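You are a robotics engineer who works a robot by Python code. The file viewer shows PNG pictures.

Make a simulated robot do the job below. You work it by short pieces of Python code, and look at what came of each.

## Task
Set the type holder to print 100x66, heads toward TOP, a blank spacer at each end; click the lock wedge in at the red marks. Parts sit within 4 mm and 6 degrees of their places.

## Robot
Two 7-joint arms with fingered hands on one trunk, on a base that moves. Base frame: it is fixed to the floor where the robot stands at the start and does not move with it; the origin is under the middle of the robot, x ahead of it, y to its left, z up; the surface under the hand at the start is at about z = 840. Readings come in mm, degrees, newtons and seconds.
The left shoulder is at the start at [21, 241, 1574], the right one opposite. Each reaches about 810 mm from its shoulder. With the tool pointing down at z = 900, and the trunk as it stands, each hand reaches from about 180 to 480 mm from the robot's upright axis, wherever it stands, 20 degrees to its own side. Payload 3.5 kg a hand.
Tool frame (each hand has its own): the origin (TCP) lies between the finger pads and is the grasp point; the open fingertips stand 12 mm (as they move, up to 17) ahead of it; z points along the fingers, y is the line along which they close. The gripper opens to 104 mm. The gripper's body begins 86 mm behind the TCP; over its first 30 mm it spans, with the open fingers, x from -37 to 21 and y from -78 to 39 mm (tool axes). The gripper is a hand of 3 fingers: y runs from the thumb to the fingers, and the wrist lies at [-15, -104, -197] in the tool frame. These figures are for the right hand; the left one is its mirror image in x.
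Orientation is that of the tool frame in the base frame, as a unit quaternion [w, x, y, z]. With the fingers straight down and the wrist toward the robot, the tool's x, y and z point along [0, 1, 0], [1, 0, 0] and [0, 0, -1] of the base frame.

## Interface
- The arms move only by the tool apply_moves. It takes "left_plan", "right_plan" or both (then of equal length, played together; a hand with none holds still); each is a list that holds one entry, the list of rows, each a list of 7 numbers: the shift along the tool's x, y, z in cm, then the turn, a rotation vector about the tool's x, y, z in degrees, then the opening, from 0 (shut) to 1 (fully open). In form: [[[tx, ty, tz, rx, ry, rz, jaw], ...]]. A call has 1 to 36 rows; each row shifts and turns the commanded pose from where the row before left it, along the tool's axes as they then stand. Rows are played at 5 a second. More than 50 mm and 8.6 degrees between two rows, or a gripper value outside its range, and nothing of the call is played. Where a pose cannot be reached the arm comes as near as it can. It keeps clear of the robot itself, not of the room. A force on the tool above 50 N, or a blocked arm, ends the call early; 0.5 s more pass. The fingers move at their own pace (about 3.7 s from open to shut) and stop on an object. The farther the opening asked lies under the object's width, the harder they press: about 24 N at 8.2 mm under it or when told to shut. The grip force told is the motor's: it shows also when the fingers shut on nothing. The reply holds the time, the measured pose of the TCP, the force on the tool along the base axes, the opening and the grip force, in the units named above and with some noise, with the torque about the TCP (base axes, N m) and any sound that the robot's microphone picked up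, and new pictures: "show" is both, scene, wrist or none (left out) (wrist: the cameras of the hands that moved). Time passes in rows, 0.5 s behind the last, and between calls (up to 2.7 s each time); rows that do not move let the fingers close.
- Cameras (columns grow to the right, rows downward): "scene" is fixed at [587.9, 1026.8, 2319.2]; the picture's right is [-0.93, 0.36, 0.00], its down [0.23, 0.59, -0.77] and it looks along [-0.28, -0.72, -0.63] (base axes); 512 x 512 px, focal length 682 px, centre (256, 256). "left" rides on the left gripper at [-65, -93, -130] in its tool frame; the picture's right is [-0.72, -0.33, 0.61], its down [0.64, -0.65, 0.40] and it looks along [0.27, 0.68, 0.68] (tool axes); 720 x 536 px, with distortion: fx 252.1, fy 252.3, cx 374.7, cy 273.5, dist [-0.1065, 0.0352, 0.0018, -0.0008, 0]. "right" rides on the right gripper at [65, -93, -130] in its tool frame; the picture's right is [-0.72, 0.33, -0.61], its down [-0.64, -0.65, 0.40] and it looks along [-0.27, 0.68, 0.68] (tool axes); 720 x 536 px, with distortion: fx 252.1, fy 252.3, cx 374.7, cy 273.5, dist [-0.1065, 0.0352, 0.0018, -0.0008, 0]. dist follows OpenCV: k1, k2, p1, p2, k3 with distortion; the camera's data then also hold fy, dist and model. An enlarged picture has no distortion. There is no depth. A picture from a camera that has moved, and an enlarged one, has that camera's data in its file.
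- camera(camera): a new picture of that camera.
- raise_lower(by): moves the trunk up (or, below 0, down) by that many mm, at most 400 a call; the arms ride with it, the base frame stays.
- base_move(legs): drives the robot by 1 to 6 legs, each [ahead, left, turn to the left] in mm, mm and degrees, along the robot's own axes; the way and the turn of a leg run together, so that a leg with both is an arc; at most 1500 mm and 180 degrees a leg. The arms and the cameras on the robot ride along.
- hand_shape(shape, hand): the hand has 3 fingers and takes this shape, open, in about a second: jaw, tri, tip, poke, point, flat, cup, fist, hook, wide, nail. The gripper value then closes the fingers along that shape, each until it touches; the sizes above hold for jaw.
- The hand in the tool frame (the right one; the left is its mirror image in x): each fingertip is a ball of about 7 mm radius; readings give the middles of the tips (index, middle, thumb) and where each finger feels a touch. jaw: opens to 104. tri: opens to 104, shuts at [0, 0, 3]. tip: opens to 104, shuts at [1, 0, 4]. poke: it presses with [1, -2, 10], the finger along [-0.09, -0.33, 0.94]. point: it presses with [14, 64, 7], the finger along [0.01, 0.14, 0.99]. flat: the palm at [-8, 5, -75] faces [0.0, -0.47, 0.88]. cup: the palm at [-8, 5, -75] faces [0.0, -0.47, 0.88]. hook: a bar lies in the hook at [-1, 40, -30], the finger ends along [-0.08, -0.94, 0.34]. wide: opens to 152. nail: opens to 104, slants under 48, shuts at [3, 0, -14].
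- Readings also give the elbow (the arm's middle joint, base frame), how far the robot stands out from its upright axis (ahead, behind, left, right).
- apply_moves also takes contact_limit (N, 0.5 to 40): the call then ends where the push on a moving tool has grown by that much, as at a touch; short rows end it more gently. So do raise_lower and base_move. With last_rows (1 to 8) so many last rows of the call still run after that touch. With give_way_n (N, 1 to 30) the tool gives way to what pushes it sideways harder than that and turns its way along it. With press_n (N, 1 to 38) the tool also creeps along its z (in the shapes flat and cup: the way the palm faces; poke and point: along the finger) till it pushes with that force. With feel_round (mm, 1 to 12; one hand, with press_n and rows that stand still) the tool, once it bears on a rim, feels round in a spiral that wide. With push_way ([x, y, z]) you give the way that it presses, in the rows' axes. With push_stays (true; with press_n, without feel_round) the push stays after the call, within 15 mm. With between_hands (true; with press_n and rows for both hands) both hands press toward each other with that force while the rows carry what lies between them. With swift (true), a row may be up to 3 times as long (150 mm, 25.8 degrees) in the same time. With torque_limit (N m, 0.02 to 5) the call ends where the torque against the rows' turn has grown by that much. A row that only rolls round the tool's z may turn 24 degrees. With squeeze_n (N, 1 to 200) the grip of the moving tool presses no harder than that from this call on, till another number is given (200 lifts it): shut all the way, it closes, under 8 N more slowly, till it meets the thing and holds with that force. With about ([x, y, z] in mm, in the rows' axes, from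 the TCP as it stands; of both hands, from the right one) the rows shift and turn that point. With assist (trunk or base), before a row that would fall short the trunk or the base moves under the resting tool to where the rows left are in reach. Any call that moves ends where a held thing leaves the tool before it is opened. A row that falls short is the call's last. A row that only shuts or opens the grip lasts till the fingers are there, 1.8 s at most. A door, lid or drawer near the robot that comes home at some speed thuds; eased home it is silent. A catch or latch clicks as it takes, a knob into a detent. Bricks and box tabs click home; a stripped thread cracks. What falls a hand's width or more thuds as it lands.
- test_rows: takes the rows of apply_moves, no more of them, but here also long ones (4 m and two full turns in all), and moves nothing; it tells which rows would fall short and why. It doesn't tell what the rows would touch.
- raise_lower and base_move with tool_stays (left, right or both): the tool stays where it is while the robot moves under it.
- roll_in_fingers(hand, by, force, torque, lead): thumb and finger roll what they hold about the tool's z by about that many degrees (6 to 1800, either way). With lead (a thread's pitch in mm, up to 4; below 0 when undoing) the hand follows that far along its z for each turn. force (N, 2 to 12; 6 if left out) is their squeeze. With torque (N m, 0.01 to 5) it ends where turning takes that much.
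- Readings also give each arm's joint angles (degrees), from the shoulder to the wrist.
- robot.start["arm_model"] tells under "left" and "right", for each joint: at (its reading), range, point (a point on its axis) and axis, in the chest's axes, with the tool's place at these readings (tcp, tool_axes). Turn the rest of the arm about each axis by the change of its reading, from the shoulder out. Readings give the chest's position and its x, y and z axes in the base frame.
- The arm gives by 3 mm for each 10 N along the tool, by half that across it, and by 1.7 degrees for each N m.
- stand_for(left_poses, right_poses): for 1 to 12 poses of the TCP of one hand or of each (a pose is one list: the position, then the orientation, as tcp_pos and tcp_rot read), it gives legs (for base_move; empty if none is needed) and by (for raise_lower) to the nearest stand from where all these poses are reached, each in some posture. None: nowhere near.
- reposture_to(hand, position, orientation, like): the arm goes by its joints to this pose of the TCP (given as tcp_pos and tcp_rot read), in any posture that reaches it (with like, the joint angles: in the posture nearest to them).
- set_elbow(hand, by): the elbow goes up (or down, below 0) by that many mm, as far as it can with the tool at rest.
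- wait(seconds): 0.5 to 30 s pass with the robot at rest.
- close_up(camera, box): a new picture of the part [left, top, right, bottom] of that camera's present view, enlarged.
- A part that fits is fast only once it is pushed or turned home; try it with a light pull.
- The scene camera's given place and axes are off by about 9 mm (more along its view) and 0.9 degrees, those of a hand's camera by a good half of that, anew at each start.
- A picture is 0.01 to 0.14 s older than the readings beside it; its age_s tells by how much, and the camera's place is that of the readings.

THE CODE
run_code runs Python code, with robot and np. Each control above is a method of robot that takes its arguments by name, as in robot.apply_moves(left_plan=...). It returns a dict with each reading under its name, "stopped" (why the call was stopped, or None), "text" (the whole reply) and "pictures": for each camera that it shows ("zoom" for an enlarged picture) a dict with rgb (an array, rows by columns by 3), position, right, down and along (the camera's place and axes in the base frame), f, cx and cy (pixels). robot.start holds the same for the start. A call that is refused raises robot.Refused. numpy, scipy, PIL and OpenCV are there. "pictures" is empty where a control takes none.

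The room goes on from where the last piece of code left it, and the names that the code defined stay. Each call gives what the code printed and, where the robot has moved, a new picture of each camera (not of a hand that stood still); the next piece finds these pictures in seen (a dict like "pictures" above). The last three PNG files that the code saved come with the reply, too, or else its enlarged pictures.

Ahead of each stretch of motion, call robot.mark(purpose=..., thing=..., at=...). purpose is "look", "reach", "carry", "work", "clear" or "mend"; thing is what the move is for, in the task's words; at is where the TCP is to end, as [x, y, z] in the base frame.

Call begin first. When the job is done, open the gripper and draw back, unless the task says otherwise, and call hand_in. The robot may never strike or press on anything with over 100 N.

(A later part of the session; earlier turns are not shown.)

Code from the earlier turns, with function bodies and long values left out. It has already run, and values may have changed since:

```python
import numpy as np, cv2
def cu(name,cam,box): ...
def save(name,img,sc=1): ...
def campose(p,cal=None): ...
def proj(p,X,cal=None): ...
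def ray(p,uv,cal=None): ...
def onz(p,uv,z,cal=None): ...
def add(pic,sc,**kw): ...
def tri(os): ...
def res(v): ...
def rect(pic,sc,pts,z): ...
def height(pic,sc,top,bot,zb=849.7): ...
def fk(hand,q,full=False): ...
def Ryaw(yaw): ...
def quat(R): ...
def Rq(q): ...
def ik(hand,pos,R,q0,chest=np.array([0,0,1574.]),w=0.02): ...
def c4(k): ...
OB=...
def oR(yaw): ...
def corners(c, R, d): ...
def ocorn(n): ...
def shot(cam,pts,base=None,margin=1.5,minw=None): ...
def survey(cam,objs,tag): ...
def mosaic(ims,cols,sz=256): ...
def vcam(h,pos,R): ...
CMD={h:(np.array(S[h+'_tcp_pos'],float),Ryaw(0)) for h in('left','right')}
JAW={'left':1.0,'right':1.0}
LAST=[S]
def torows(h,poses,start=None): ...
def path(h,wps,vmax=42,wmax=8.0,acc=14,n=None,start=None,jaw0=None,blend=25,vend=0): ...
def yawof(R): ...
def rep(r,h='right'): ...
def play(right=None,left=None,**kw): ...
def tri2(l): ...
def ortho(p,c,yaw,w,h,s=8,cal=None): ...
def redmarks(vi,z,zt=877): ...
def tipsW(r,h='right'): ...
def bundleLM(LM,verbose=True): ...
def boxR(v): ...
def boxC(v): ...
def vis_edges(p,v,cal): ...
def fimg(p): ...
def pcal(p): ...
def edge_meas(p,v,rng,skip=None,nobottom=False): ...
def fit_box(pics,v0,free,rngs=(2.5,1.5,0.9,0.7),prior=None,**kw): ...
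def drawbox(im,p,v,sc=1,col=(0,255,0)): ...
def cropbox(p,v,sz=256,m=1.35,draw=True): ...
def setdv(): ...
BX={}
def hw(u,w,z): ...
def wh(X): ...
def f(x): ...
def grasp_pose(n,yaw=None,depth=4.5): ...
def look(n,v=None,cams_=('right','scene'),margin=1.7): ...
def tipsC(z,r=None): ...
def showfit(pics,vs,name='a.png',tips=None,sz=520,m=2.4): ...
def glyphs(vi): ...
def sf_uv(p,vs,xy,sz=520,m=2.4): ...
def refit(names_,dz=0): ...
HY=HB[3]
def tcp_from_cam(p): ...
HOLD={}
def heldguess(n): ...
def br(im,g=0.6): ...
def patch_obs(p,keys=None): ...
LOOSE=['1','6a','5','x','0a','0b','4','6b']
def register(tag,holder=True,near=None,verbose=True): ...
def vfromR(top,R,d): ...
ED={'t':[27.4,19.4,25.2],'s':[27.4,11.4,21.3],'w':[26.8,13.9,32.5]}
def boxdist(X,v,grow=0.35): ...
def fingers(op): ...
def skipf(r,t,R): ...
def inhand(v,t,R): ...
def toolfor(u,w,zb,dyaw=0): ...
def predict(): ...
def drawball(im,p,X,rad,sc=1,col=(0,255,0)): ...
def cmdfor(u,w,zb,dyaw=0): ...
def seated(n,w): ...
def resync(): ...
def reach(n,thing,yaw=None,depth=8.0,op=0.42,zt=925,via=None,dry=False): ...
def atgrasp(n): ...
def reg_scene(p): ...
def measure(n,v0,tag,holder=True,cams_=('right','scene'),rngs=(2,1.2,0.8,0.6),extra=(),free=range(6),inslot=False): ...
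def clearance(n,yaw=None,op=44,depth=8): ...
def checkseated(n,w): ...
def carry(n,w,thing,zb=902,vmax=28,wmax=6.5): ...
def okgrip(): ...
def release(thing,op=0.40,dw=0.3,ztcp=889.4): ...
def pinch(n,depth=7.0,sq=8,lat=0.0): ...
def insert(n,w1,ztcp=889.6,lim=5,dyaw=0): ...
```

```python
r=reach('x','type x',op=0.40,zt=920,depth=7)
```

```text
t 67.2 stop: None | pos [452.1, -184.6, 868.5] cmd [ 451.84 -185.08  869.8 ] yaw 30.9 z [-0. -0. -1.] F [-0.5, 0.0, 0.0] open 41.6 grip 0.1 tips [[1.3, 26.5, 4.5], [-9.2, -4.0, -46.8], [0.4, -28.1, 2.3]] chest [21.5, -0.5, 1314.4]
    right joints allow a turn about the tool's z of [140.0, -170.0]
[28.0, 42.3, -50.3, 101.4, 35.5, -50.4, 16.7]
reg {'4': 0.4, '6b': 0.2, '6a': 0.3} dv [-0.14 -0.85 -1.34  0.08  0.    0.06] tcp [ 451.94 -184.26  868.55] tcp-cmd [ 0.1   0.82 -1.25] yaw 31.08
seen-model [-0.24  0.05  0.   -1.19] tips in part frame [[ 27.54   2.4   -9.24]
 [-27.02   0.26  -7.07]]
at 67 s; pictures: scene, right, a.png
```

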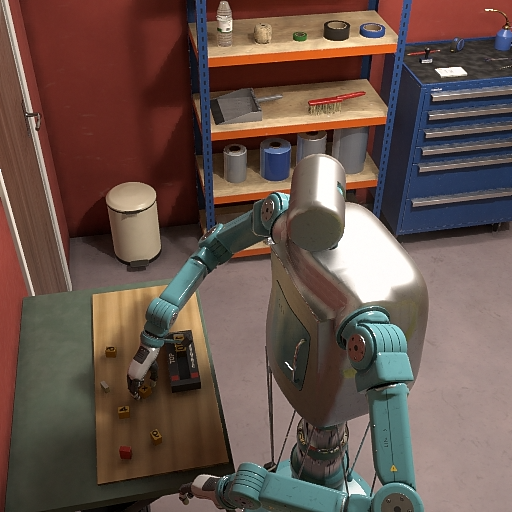

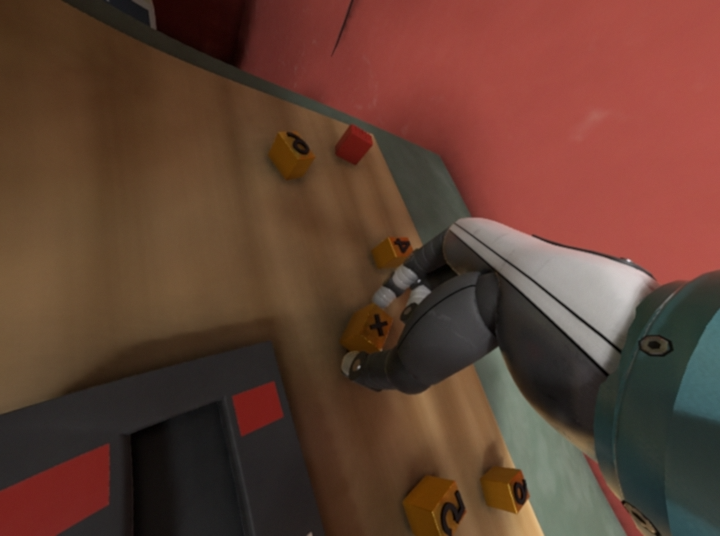

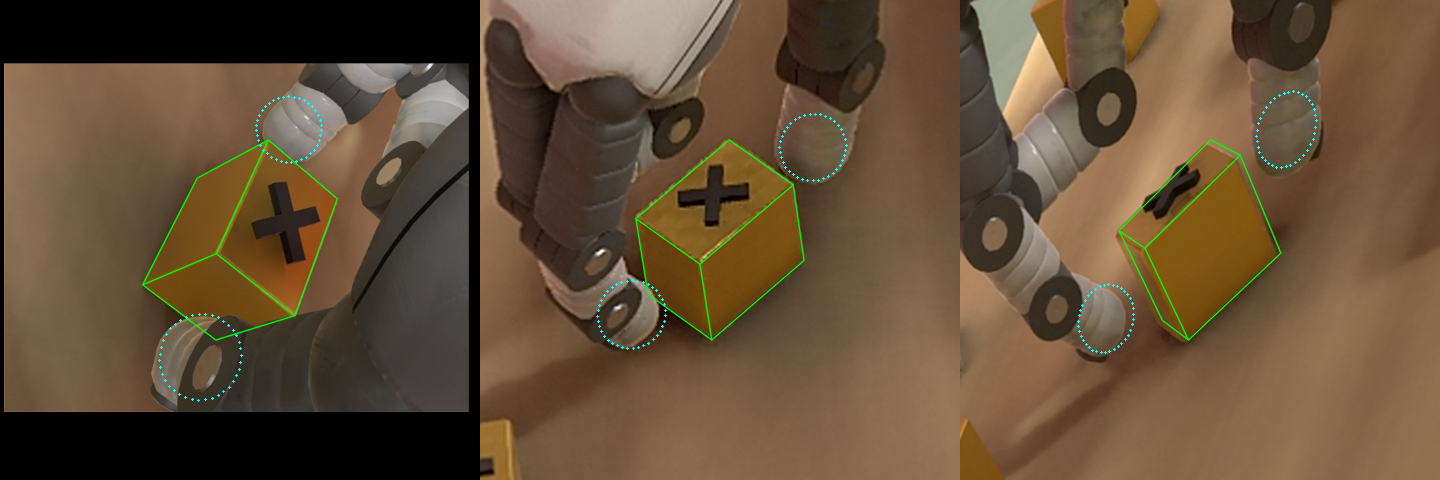

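```python
def pinch(n,depth=7.0,sq=8,lat=0.0):
    p0,R=CMD['right']; ft=np.array(LAST[0]['right_fingertips'])[[0,2]].mean(0)
    e=HOLD['err']+R@(ft-[0.2,-1.0,3.5]); e[2]-=depth; e[:2]*=0.85; p=p0+e+R[:,0]*lat; j=JAW['right']
    ps=[(p,R,j-0.06),(p,R,0.0)] if e[2]>-3 else [(np.r_[p[:2],p0[2]+e[2]*0.4],R,j),(np.r_[p[:2],p0[2]+e[2]*0.85],R,j),(p,R,j),(p,R,j-0.04),(p,R,0.0)]
    r=play(ps,squeeze_n=sq)
    if n in LOOSE: LOOSE.remove(n)
    return measure(n,np.r_[BX[n][:6]+[0,0,.3,0,0,0],ED[OB[n][0]]],'pinch '+n,holder=False,cams_=('right','scene','left'),free=[0,1,3,4,5])
def carry(n,w,thing,zb=902,vmax=28,wmax=6.5,hov=879.5):
    p,R=CMD['right']; tg,Rt=toolfor(0,w,hov); dz=zb-hov; off=oR(HY)@np.array([0,2.0,0])
    ps=path('right',[(np.r_[p[:2],tg[2]+dz-5],R,0),(tg+off+[0,0,dz+3],Rt,0),(tg,Rt,0)],acc=7,blend=14,vmax=vmax,wmax=wmax)
    t=robot.test_rows(right_plan=[torows('right',ps)])['text']
    if not t.startswith('every row'): print(len(ps),t); return None
    robot.mark(purpose='carry',thing=thing,at=toolfor(0,w-3,867)[0].tolist())
    r=play(ps); print(len(ps),r['right_joint angles'])
    if not r['stopped']: return measure(n,predict(),'hover')
v=pinch('x')
if okgrip(): v=carry('x',4.3,'type x')
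```

```text
t 69.0 stop: None | pos [452.1, -185.4, 870.8] cmd [ 452.07 -185.61  871.06] yaw 30.9 z [ 0.  0. -1.] F [0.8, 0.4, 0.0] open 24.5 grip 8.1 tips [[-0.2, 17.9, 4.2], [-9.2, -3.6, -53.5], [-0.2, -19.6, 2.3]] chest [21.5, -0.5, 1314.4]
    right_touch [[0.5, 13.0, 3.8], None, [-0.2, -15.4, 2.5]]
    right joints allow a turn about the tool's z of [130.0, -170.0]
reg {'4': 0.2, '6b': 0.1} dv [ 0.09 -0.31  0.05  0.04  0.01  0.01] tcp [ 452.43 -185.55  869.58] tcp-cmd [ 0.36  0.06 -1.48] yaw 31.15
fit [ 451.93 -185.44  873.6    29.49    0.77    1.28] 0.1 328 | in tool: top [ 0.35 -0.37 -4.02] rot [1.31 0.85 1.67] 
   holder frame top [111.32  91.24 873.6 ] bottom [110.67  91.15 848.41] dyaw 38.38
t 72.0 stop: None | pos [328.3, -254.4, 899.6] cmd [ 328.91 -254.59  901.04] yaw -7.2 z [ 0.02 -0.02 -1.  ] F [0.9, -0.5, -0.8] open 23.1 grip 7.9 tips [[-0.2, 17.9, 4.2], [-9.4, -2.8, -58.5], [-1.8, -20.2, 3.2]] chest [20.2, 0.2, 1315.7]
    right_touch [[0.0, 13.2, 4.2], None, [-0.5, -13.8, 2.7]]
    right joints allow a turn about the tool's z of [80.0, -290.0]
12 [-0.9, 53.5, -39.0, 133.6, 0.1, -74.5, 67.4]
reg {'6b': 0.3, '4': 0.5, 'mF': 0.4, 'mN': 0.2, 'TYPE': 0.2, 'READS': 0.1, 'MIR': 0.1, 'ROR': 0.2} dv [-0.18  0.38 -0.44  0.09 -0.01  0.02] tcp [ 328.01 -253.81  900.56] tcp-cmd [-0.89  0.78 -0.48] yaw -7.07
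scene shift [0.31 0.42] 5
fit [ 326.91 -253.42  903.75   -6.69   -2.11   -3.49] 0.08 214 | in tool: top [ 0.19 -1.07 -3.22] rot [-2.29 -1.11 -0.38] 
   holder frame top [ -1.68   4.75 903.75] bottom [ -0.11   3.88 878.62] dyaw 2.20
at 72 s; pictures: scene, right, a.png
```

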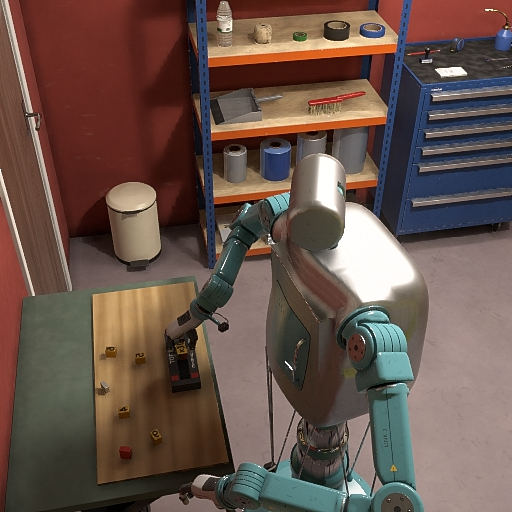

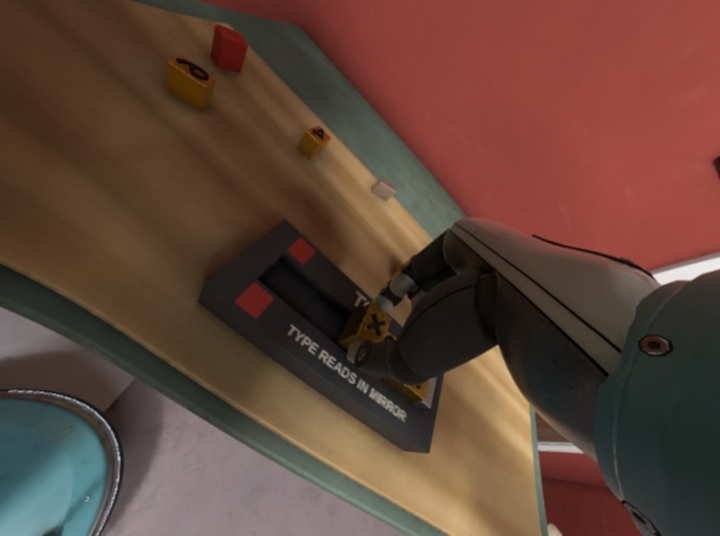

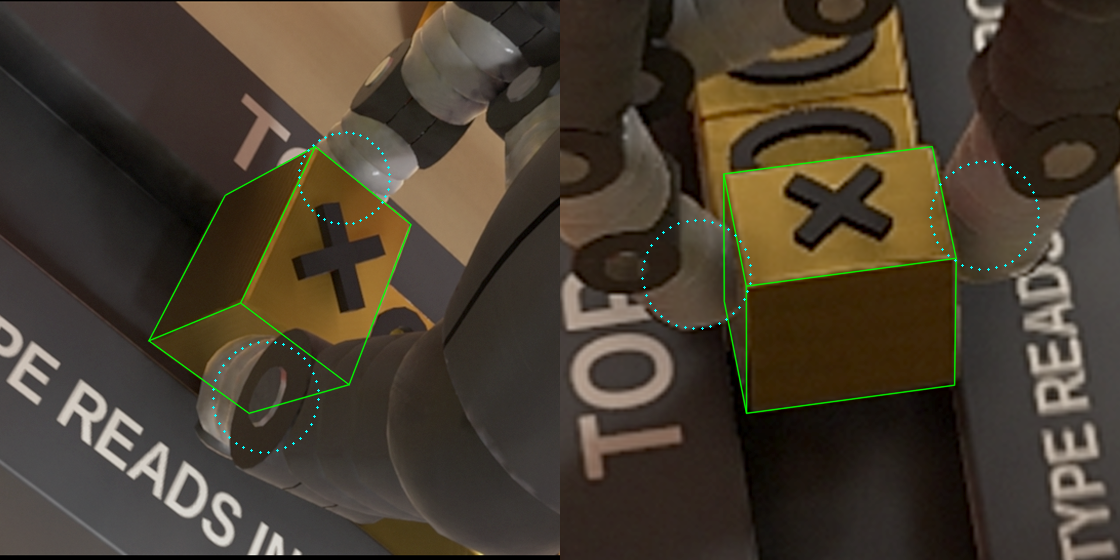

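```python
if insert('x',0.1,ztcp=889.8):
    r=release('type x',op=0.38,ztcp=889.7); L=checkseated('x',1.1)
```

```text
t 73.3 stop: None | pos [330.4, -259.1, 889.9] cmd [ 329.66 -259.33  890.27] yaw -9.3 z [-0.04  0.02 -1.  ] F [-0.6, 1.6, -1.7] open 23.1 grip 8.0 tips [[-0.2, 17.9, 4.2], [-9.4, -2.8, -58.5], [-0.2, -20.0, 2.9]] chest [20.3, 0.5, 1315.7]
    right_touch [[-0.7, 13.1, 4.0], None, [0.0, -14.5, 3.2]]
    right joints allow a turn about the tool's z of [70.0, -250.0]
reg {'6b': 0.2, '4': 0.7, 'mF': 0.4, 'mN': 0.2, 'TYPE': 0.3, 'READS': 0.1, 'MIR': 0.2, 'ROR': 0.2} dv [-0.64  1.46 -0.49  0.05 -0.04  0.07] tcp [ 329.37 -258.2   890.08] tcp-cmd [-0.29  1.14 -0.2 ] yaw -9.09
scene shift [0.35 0.42] 4
fit [ 328.43 -257.35  893.64   -9.18   -0.17    1.1 ] 0.06 166 | in tool: top [ 0.76 -1.19 -3.5 ] rot [-1.05 -1.27  0.08] 
   holder frame top [  0.43   1.11 893.64] bottom [ -0.06   1.03 868.44] dyaw -0.29
t 75.0 stop: None | pos [330.3, -259.1, 889.8] cmd [ 329.71 -259.04  889.9 ] yaw -9.2 z [-0.03  0.02 -1.  ] F [-0.1, 0.3, 2.4] open 41.6 grip 0.1 tips [[-0.2, 30.2, 3.9], [-9.5, -4.3, -47.4], [0.1, -28.4, 2.8]] chest [19.9, 0.4, 1315.7]
    right_touch [[2.8, 32.8, 12.5], None, None]
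    right joints allow a turn about the tool's z of [70.0, -250.0]
reg {'6b': 0.3, '4': 0.6, 'mF': 0.4, 'mN': 0.1, 'TYPE': 0.4, 'MIR': 0.3, 'ROR': 0.2} dv [-0.49  0.16 -0.27  0.04  0.    0.01] tcp [ 329.26 -258.17  889.99] tcp-cmd [-0.44  0.87  0.09] yaw -9.10
scene shift [0.43 0.43] 3
fit [ 327.52 -257.15  889.45   -9.21    0.      0.  ] 0.08 174 | in tool: top [ 0.72 -1.86  0.62] rot [-1.96 -1.11  0.1 ] 
   holder frame top [ -0.51   1.16 889.45] bottom [ -0.51   1.16 864.25] dyaw -0.32
at 75 s; pictures: scene, right, a.png
```

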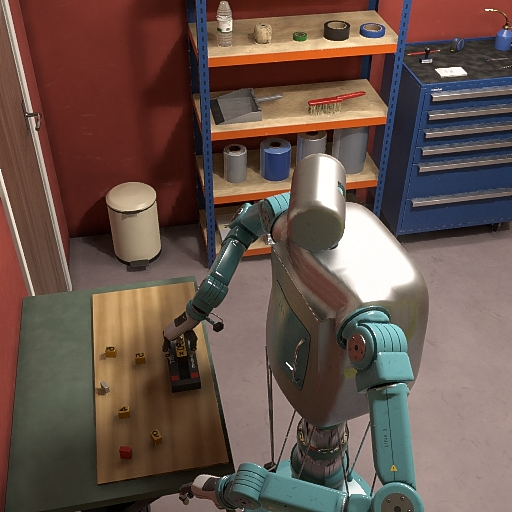

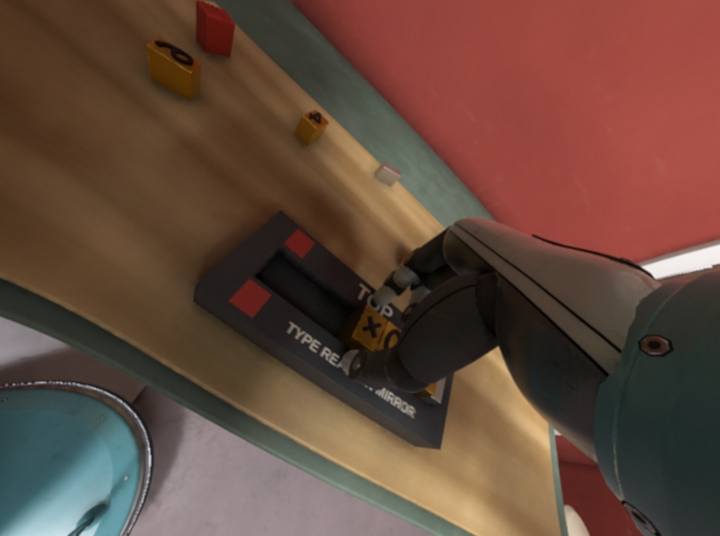

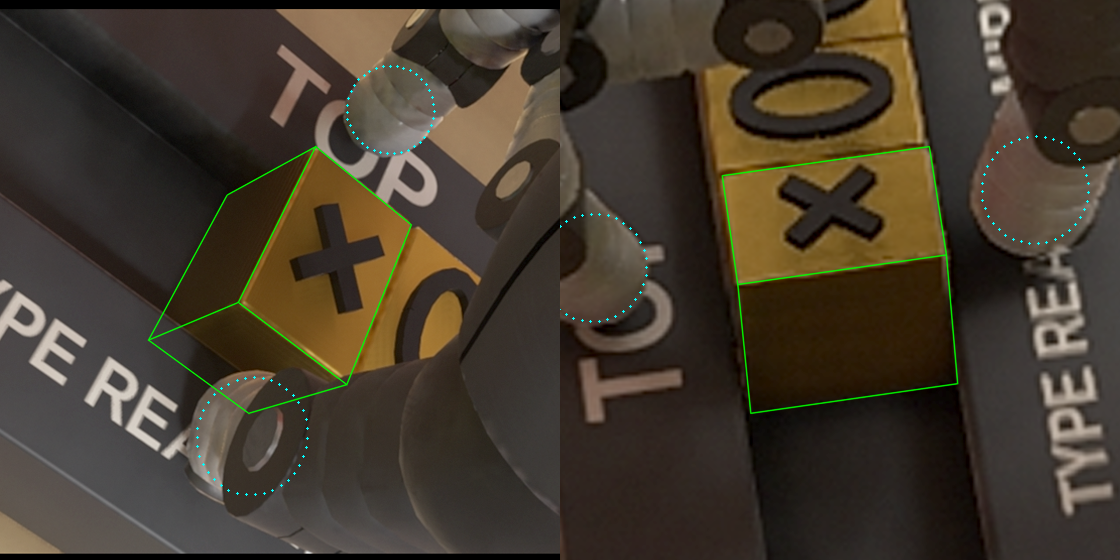

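```python
r=reach('6a','type 6',op=0.40,zt=920,depth=7)
```

```text
t 77.6 stop: None | pos [510.3, -358.0, 868.2] cmd [ 510.18 -358.25  870.06] yaw -21.2 z [-0.  0. -1.] F [0.3, 0.4, -0.5] open 40.2 grip 0.1 tips [[0.3, 27.8, 3.8], [-9.6, -3.5, -47.3], [0.5, -28.5, 2.9]] chest [20.2, 0.0, 1314.1]
    right joints allow a turn about the tool's z of [110.0, -100.0]
[24.6, 41.8, -34.3, 89.4, 17.3, -62.3, 53.6]
reg {'5': 0.3} dv [-0.58 -0.33  0.03  0.02 -0.03  0.03] tcp [ 511.25 -357.82  867.94] tcp-cmd [ 1.06  0.42 -2.12] yaw -21.09
seen-model [-0.31  0.2   0.    0.26] tips in part frame [[ 29.38   1.01  -9.6 ]
 [-26.92   1.2   -8.34]]
at 78 s; pictures: scene, right, a.png
```

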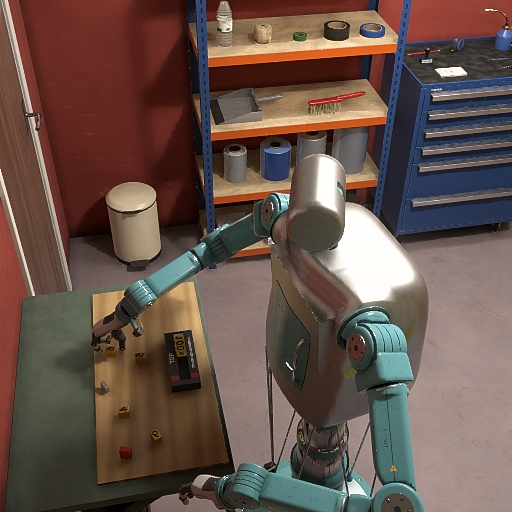

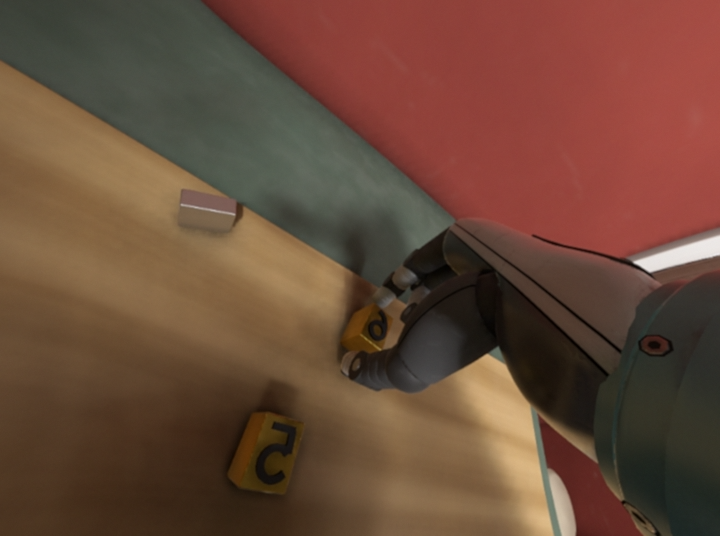

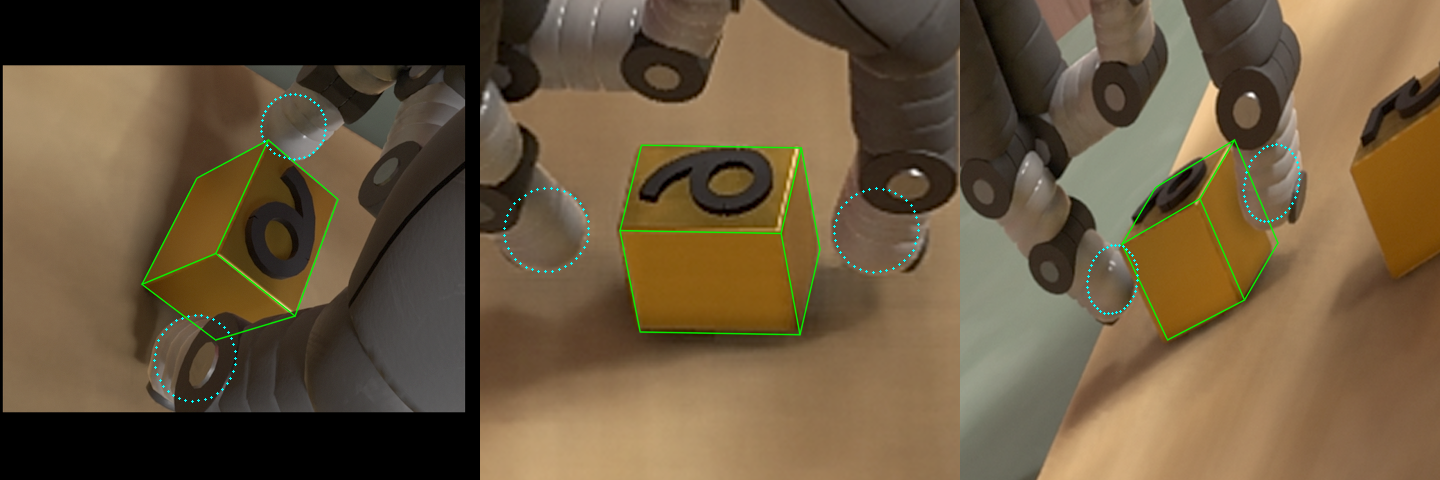

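```python
v=pinch('6a',depth=7.6)
if okgrip():
    resync(); v=carry('6a',24.4,'type 6')
```

```text
t 79.3 stop: None | pos [510.0, -357.7, 871.9] cmd [ 509.45 -358.79  871.58] yaw -21.2 z [-0.01  0.   -1.  ] F [0.8, 0.0, 0.1] open 24.3 grip 8.0 tips [[0.3, 20.0, 3.9], [-8.6, -3.8, -53.2], [-0.4, -19.4, 2.8]] chest [20.1, -0.2, 1314.1]
    right_touch [[0.9, 14.4, 4.2], None, [0.1, -14.0, 2.7]]
    right joints allow a turn about the tool's z of [110.0, -100.0]
reg {'5': 0.1} dv [ 0.1   0.11 -0.03 -0.01  0.01 -0.01] tcp [ 509.91 -358.06  871.83] tcp-cmd [0.47 0.73 0.26] yaw -21.15
fit [ 510.44 -358.41  873.86  -21.13    0.33    0.23] 0.11 313 | in tool: top [-0.14  0.61 -2.03] rot [ 0.03  0.26 -0.02] 
   holder frame top [195.87 -70.61 873.86] bottom [195.81 -70.45 848.66] dyaw -12.24
t 82.6 stop: None | pos [330.7, -232.9, 902.3] cmd [ 331.03 -234.04  903.02] yaw -8.9 z [-0.01 -0.   -1.  ] F [-0.5, 0.1, -1.2] open 23.6 grip 8.2 tips [[0.6, 18.1, 4.4], [-8.8, -3.1, -57.8], [-0.4, -20.4, 3.7]] chest [20.1, -0.1, 1314.4]
    right_touch [[-0.2, 14.5, 4.1], None, [0.1, -14.1, 3.2]]
    right joints allow a turn about the tool's z of [70.0, -290.0]
14 [3.0, 49.2, -41.8, 133.3, 0.4, -79.8, 67.7]
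reg {'6b': 0.3, '4': 0.5, 'mF': 0.1, 'mN': 0.1, 'TYPE': 0.3, 'READS': 0.2, 'MIR': 0.1, 'ROR': 0.2} dv [-0.3  -0.12 -0.65  0.05  0.02  0.13] tcp [ 330.48 -233.12  901.49] tcp-cmd [-0.55  0.92 -1.53] yaw -8.91
scene shift [0.39 0.54] 3
fit [ 330.41 -232.82  904.05   -8.56   -0.88   -0.9 ] 0.08 202 | in tool: top [ 0.28 -0.12 -2.56] rot [-1.07 -0.65 -0.35] 
   holder frame top [ -1.41  25.65 904.05] bottom [ -1.01  25.26 878.85] dyaw 0.34
at 83 s; pictures: scene, right, a.png
```

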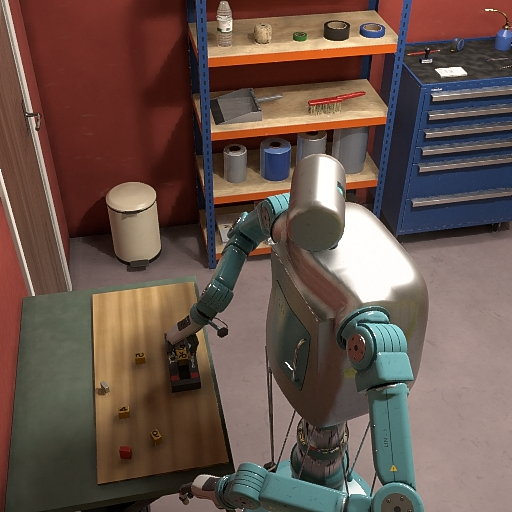

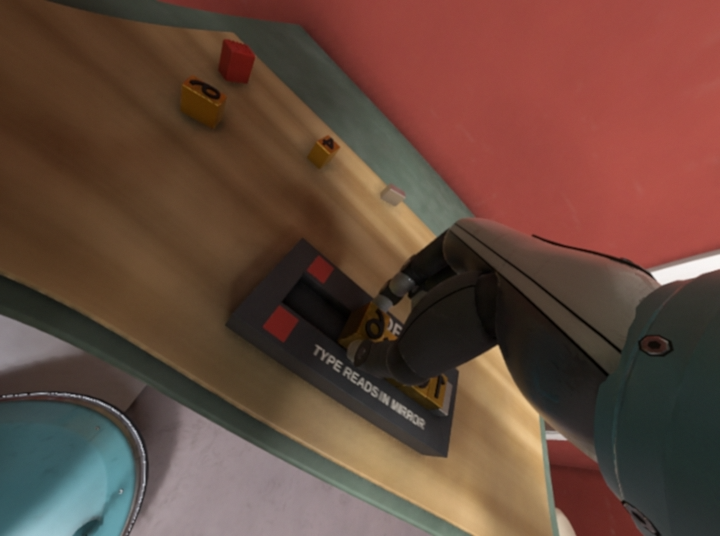

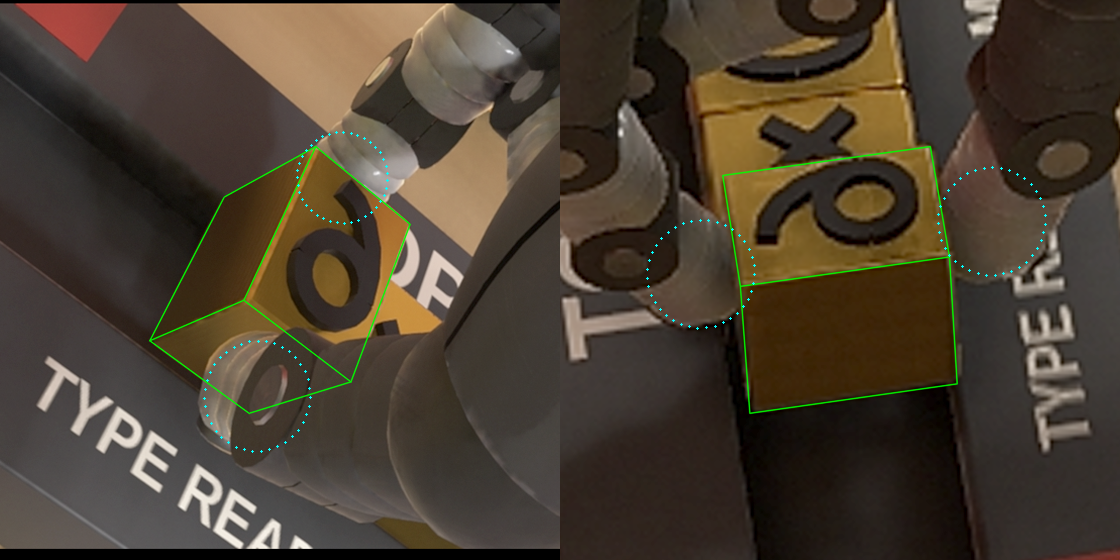

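```python
if insert('6a',20.1,ztcp=889.8):
    r=release('type 6',op=0.38,ztcp=889.7); L=checkseated('6a',21.2)
    reach('6b','type 6',op=0.40,zt=920,depth=7,dry=True)
```

```text
t 84.1 stop: None | pos [330.8, -238.6, 889.9] cmd [ 331.53 -239.7   891.33] yaw -9.5 z [-0.01  0.02 -1.  ] F [0.3, 1.2, -0.4] open 23.6 grip 7.8 tips [[0.6, 18.1, 4.4], [-8.8, -3.1, -57.8], [-0.4, -20.4, 3.7]] chest [20.2, 0.1, 1314.4]
    right_touch [[1.3, 15.1, 4.0], None, [1.3, -14.3, 2.4]]
    right joints allow a turn about the tool's z of [70.0, -280.0]
reg {'6b': 0.0, '4': 0.3, 'mF': 0.2, 'mN': 0.2, 'TYPE': 0.1, 'READS': 0.1, 'MIR': 0.1, 'ROR': 0.1} dv [ 0.14  0.25  0.04  0.08  0.02 -0.03] tcp [ 330.93 -238.47  890.6 ] tcp-cmd [-0.6   1.23 -0.74] yaw -9.39
scene shift [0.25 0.57] 3
fit [ 330.85 -237.53  893.45   -9.13   -0.26    0.38] 0.06 171 | in tool: top [ 0.95 -0.27 -2.83] rot [-0.44 -1.01 -0.26] 
   holder frame top [ -0.25  21.06 893.45] bottom [ -0.42  20.94 868.25] dyaw -0.24
t 85.5 stop: None | pos [331.4, -237.6, 890.5] cmd [ 331.57 -239.4   890.44] yaw -9.5 z [-0.01  0.01 -1.  ] F [-0.1, 1.0, 1.2] open 38.2 grip 0.1 tips [[0.2, 26.1, 4.3], [-8.7, -3.4, -50.6], [0.2, -26.4, 3.1]] chest [20.0, -0.1, 1314.4]
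    right joints allow a turn about the tool's z of [70.0, -280.0]
reg {'6b': 0.2, '4': 0.7, 'mF': 0.2, 'mN': 0.4, 'TYPE': 0.2, 'MIR': 0.0, 'ROR': 0.1} dv [-0.52  0.28 -0.79 -0.01  0.05  0.09] tcp [ 330.9  -238.68  889.39] tcp-cmd [-0.67  0.72 -1.05] yaw -9.41
scene shift [0.22 0.67] 3
fit [ 330.6  -237.45  889.39   -9.62    0.      0.  ] 0.1 175 | in tool: top [ 1.17 -0.49  0.02] rot [-0.88 -0.74  0.2 ] 
   holder frame top [ -0.51  21.1  889.39] bottom [ -0.51  21.1  864.19] dyaw -0.72
20 every row is in reach
right fingertips at the last pose, as now bent (base frame): [[453.0, -6.0, 865.0], [469.0, -32.0, 919.0], [465.0, -57.0, 866.0]]
at 86 s; pictures: scene, right, a.png
```

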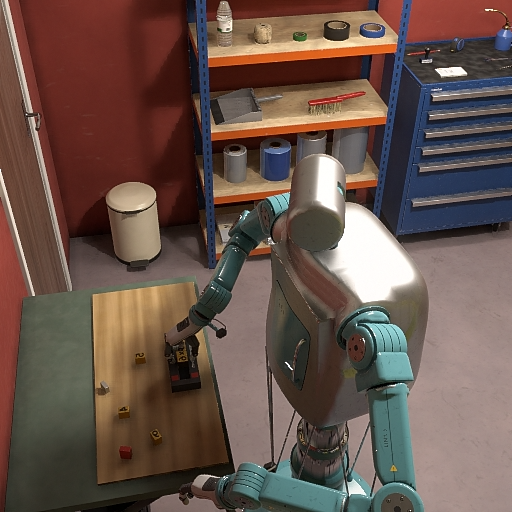

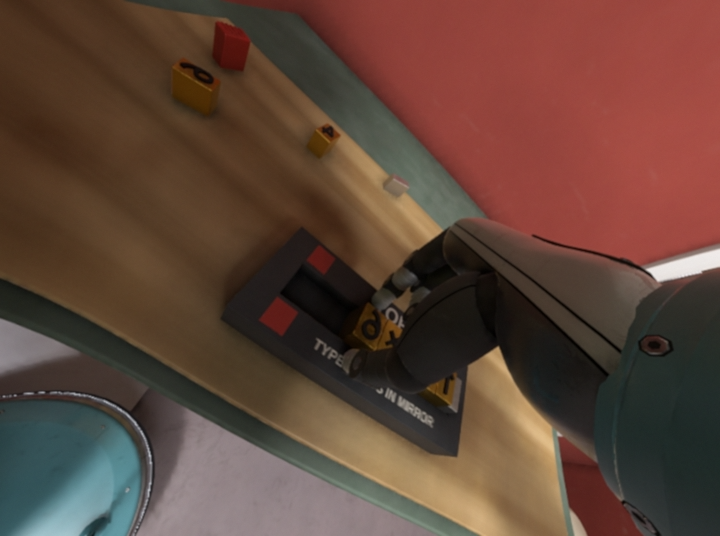

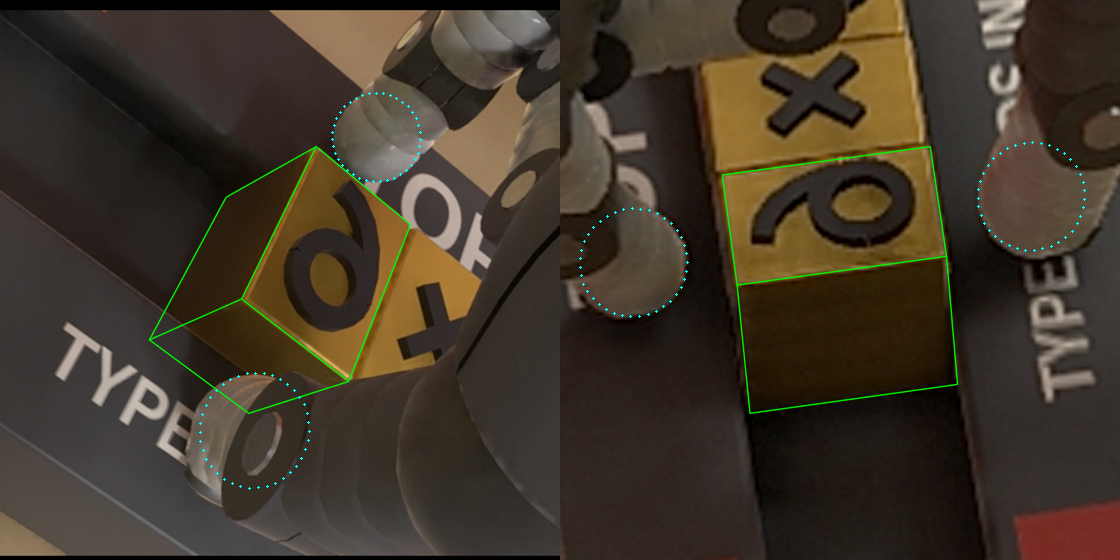

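```python
resync()
r=reach('6b','type 6',op=0.40,zt=920,depth=7.5)
```

```text
t 89.8 stop: None | pos [459.7, -30.4, 869.0] cmd [459.11 -31.44 869.41] yaw 103.7 z [ 0. -0. -1.] F [-0.6, 0.1, -1.2] open 40.1 grip 0.1 tips [[-0.6, 26.3, 4.3], [-9.3, -2.7, -48.0], [0.2, -27.8, 2.5]] chest [20.0, -0.1, 1314.5]
    right joints allow a turn about the tool's z of [150.0, -30.0]
[53.3, 13.7, -65.4, 59.1, 86.3, -66.7, -74.1]
reg {} dv [0. 0. 0. 0. 0. 0.] tcp [460.47 -31.39 869.09] tcp-cmd [ 1.36  0.05 -0.32] yaw 103.78
seen-model [ 1.75  0.11  0.   -0.  ] tips in part frame [[ 26.73  -0.21  -8.65]
 [-27.37   0.58  -6.79]]
at 90 s; pictures: scene, right, a.png
```

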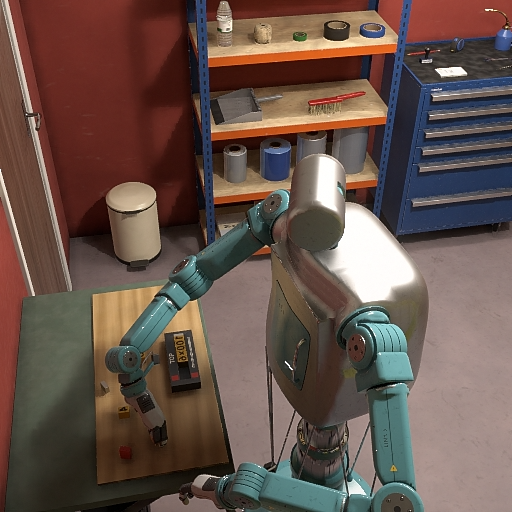

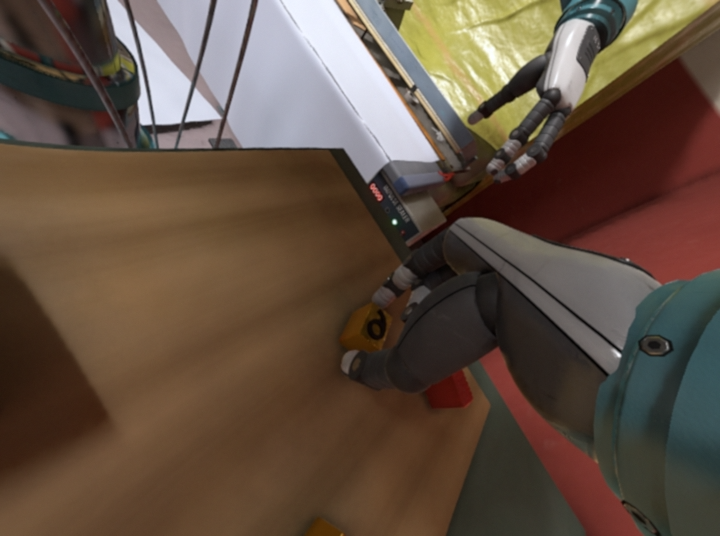

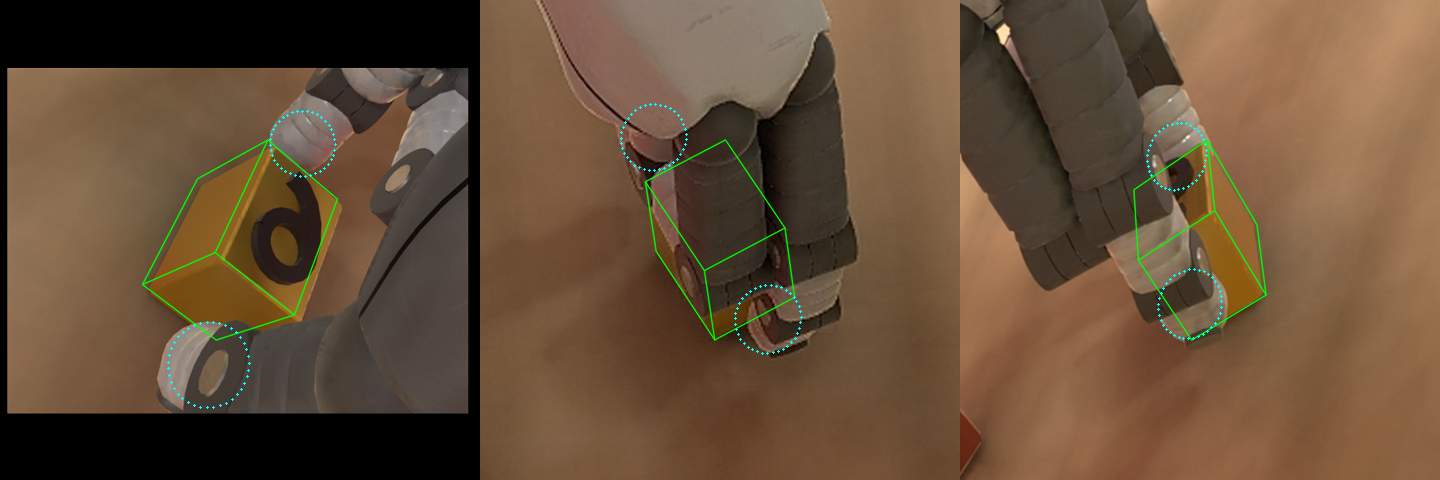

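```python
v=pinch('6b',depth=7.8)
if okgrip():
    # fit at the pinch rests on one camera only: take the part as square in the hand
    HOLD['Rb']=np.round(HOLD['Rb']); v=carry('6b',44.4,'type 6')
```

```text
t 91.8 stop: None | pos [460.0, -31.3, 869.1] cmd [459.48 -30.85 869.43] yaw 103.7 z [ 0. -0. -1.] F [-1.2, -0.2, 0.8] open 25.1 grip 8.1 tips [[0.3, 18.3, 3.9], [-7.6, -3.3, -52.7], [-0.3, -19.2, 3.1]] chest [20.0, -0.1, 1314.5]
    right_touch [[0.7, 14.1, 4.3], None, [0.2, -13.5, 3.4]]
    right joints allow a turn about the tool's z of [150.0, -30.0]
reg {} dv [0. 0. 0. 0. 0. 0.] tcp [459.94 -29.98 869.16] tcp-cmd [ 0.46  0.87 -0.27] yaw 103.80
fit [460.38 -29.55 873.71 103.52   1.74   0.9 ] 0.1 260 | in tool: top [-0.55  0.31 -4.54] rot [0.77 1.89 0.27] 
   holder frame top [ 95.57 246.57 873.71] bottom [ 95.02 245.91 848.52] dyaw 112.42
t 96.9 stop: None | pos [335.7, -214.6, 900.5] cmd [ 334.49 -213.92  900.51] yaw -8.7 z [-0.  0. -1.] F [-0.1, 0.6, -1.8] open 24.6 grip 7.9 tips [[0.3, 18.3, 3.9], [-7.7, -1.9, -59.4], [-0.3, -19.2, 3.1]] chest [22.4, -0.1, 1315.3]
    right_touch [[-0.6, 13.7, 4.1], None, [-0.2, -14.0, 2.8]]
    right joints allow a turn about the tool's z of [70.0, -290.0]
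24 [7.4, 47.1, -47.0, 132.1, -0.7, -81.7, 69.5]
reg {'4': 0.6, 'mF': 0.6, 'mN': 0.2, 'TYPE': 0.3, 'READS': 0.3, 'MIR': 0.1, 'ROR': 0.2} dv [-1.14  0.78  0.02  0.03 -0.04  0.  ] tcp [ 334.84 -213.97  899.84] tcp-cmd [ 0.36 -0.05 -0.66] yaw -8.60
scene shift [0.23 0.67] 2
fit [ 335.   -214.02  904.32   -8.64   -1.      0.2 ] 0.07 192 | in tool: top [-0.01  0.15 -4.47] rot [ 0.1  -1.15  0.04] 
   holder frame top [  0.22  44.93 904.32] bottom [  0.13  44.49 879.12] dyaw 0.25
at 97 s; pictures: scene, right, a.png
```

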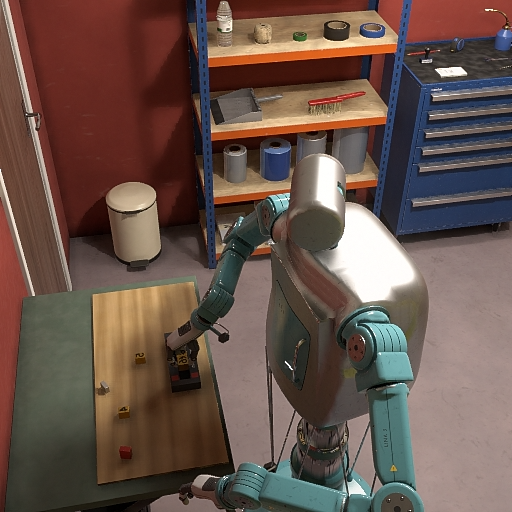

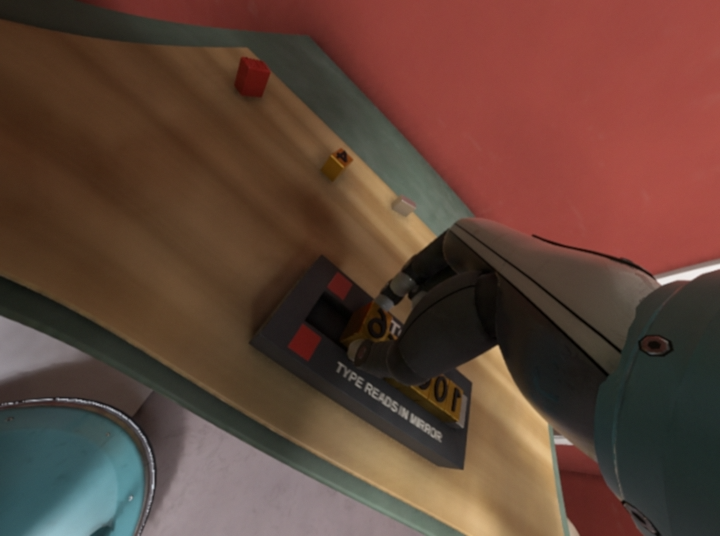

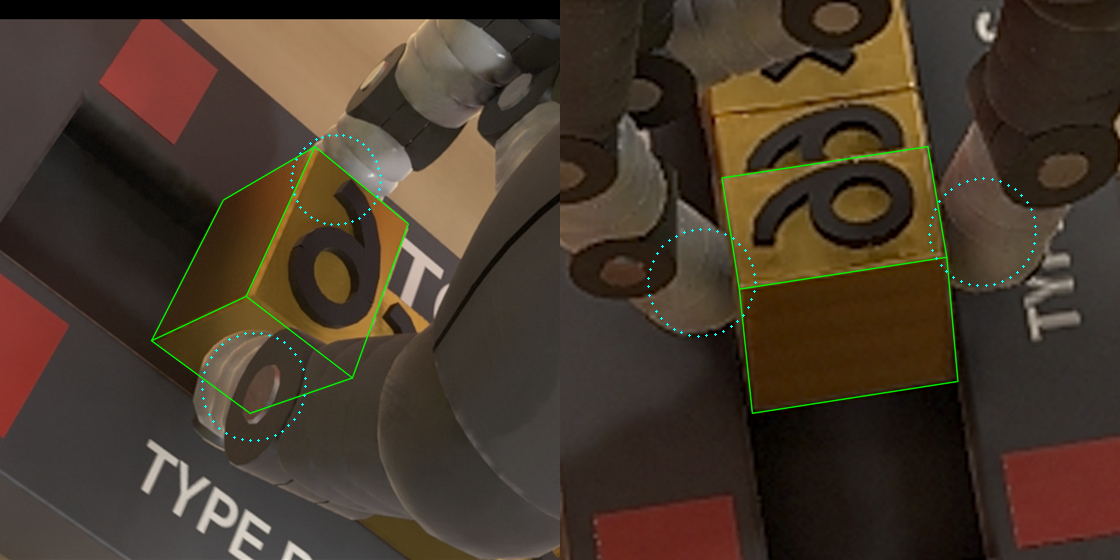

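```python
if insert('6b',40.1,ztcp=889.8):
    r=release('type 6',op=0.38,ztcp=889.7); L=checkseated('6b',41.1)
    reach('sp2','blank spacer',op=0.40,zt=920,depth=6,dry=True)
```

```text
t 98.3 stop: None | pos [333.7, -217.7, 890.4] cmd [ 333.55 -218.58  890.47] yaw -9.1 z [ 0.    0.01 -1.  ] F [1.3, 1.9, -1.4] open 24.6 grip 7.9 tips [[0.3, 18.3, 3.9], [-7.7, -1.9, -59.4], [-0.3, -19.2, 3.1]] chest [19.1, 0.0, 1315.1]
    right_touch [[1.0, 13.7, 4.1], None, [-0.5, -15.0, 2.5]]
    right joints allow a turn about the tool's z of [70.0, -290.0]
reg {'4': 0.6, 'mF': 0.6, 'mN': 0.3, 'TYPE': 0.3, 'READS': 0.2, 'MIR': 0.1, 'ROR': 0.2} dv [-0.53  0.36 -0.39 -0.    0.   -0.  ] tcp [ 333.69 -218.03  889.29] tcp-cmd [ 0.14  0.55 -1.18] yaw -9.03
scene shift [0.25 0.72] 2
fit [ 333.98 -217.78  893.78   -8.48   -0.41    0.15] 0.07 166 | in tool: top [ 0.37  0.25 -4.48] rot [ 0.2  -1.4  -0.54] 
   holder frame top [ -0.21  41.06 893.78] bottom [ -0.27  40.88 868.58] dyaw 0.41
t 100.0 stop: None | pos [333.5, -218.1, 890.3] cmd [ 333.6  -218.28  890.88] yaw -9.2 z [ 0.    0.01 -1.  ] F [0.3, 0.0, -0.4] open 39.7 grip 0.1 tips [[0.0, 27.1, 4.1], [-8.5, -4.2, -47.7], [0.3, -27.6, 2.7]] chest [18.8, -0.3, 1315.2]
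    right joints allow a turn about the tool's z of [70.0, -290.0]
reg {'4': 0.8, 'mF': 0.7, 'mN': 0.0, 'MIR': 0.1, 'ROR': 0.2} dv [-0.85 -0.02 -0.44 -0.01  0.    0.01] tcp [ 333.64 -217.97  889.22] tcp-cmd [ 0.04  0.31 -1.66] yaw -9.10
scene shift [0.26 1.07] 3
fit [ 333.7  -217.54  889.62   -9.64    0.      0.  ] 0.11 175 | in tool: top [ 0.45 -0.01 -0.4 ] rot [ 0.04 -0.94  0.53] 
   holder frame top [ -0.52  41.25 889.62] bottom [ -0.52  41.25 864.42] dyaw -0.74
14 every row is in reach
right fingertips at the last pose, as now bent (base frame): [[559.0, -266.0, 862.0], [541.0, -239.0, 914.0], [542.0, -214.0, 863.0]]
at 100 s; pictures: scene, right, a.png
```

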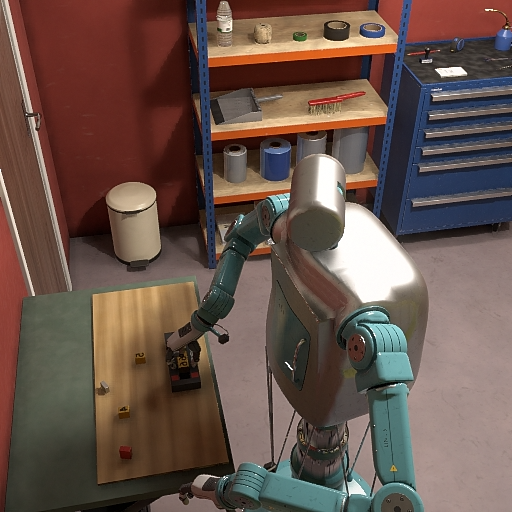

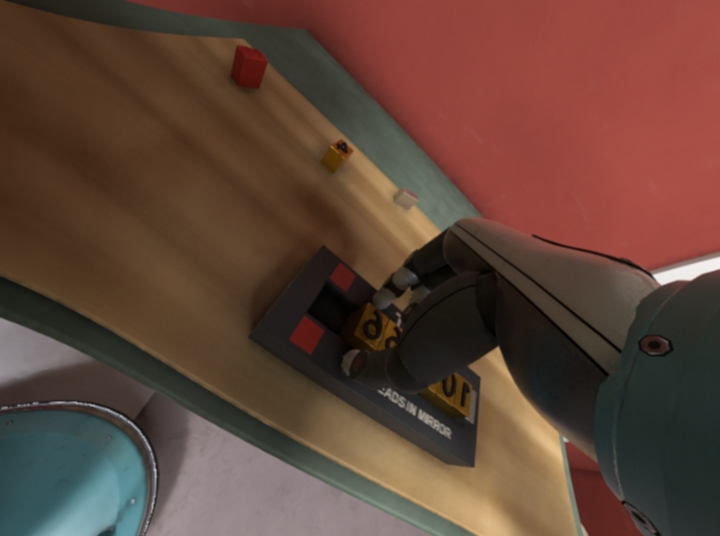

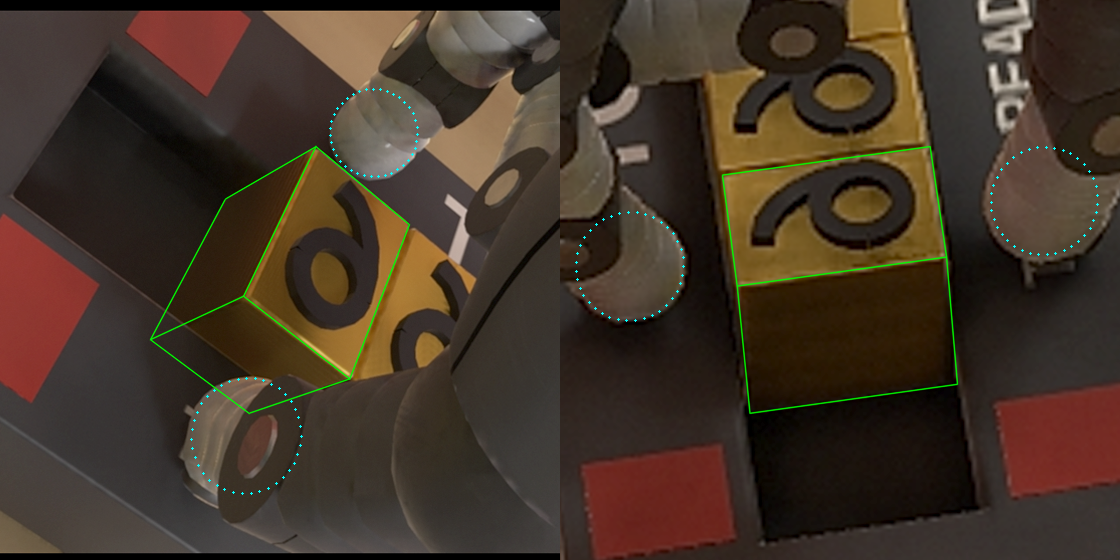

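```python
resync()
r=reach('sp2','blank spacer',op=0.40,zt=920,depth=6.3)
```

```text
t 103.3 stop: None | pos [550.1, -239.7, 866.6] cmd [ 550.33 -239.79  866.59] yaw -71.8 z [ 0.  0. -1.] F [-0.2, 0.5, 0.3] open 41.0 grip 0.2 tips [[0.8, 28.2, 4.5], [-9.0, -3.9, -46.8], [0.3, -27.6, 2.7]] chest [18.8, -0.3, 1315.3]
    right joints allow a turn about the tool's z of [20.0, -150.0]
[42.5, 6.7, -37.0, 58.5, -9.6, -94.1, 97.4]
reg {'5': 0.3} dv [-0.58 -0.23  0.35  0.05 -0.1   0.01] tcp [ 551.19 -240.13  866.18] tcp-cmd [ 0.86 -0.34 -0.41] yaw -71.55
seen-model [-0.25  0.    0.    0.72] tips in part frame [[ 29.3    1.38  -7.73]
 [-26.5    1.6   -5.88]]
at 103 s; pictures: scene, right, a.png
```

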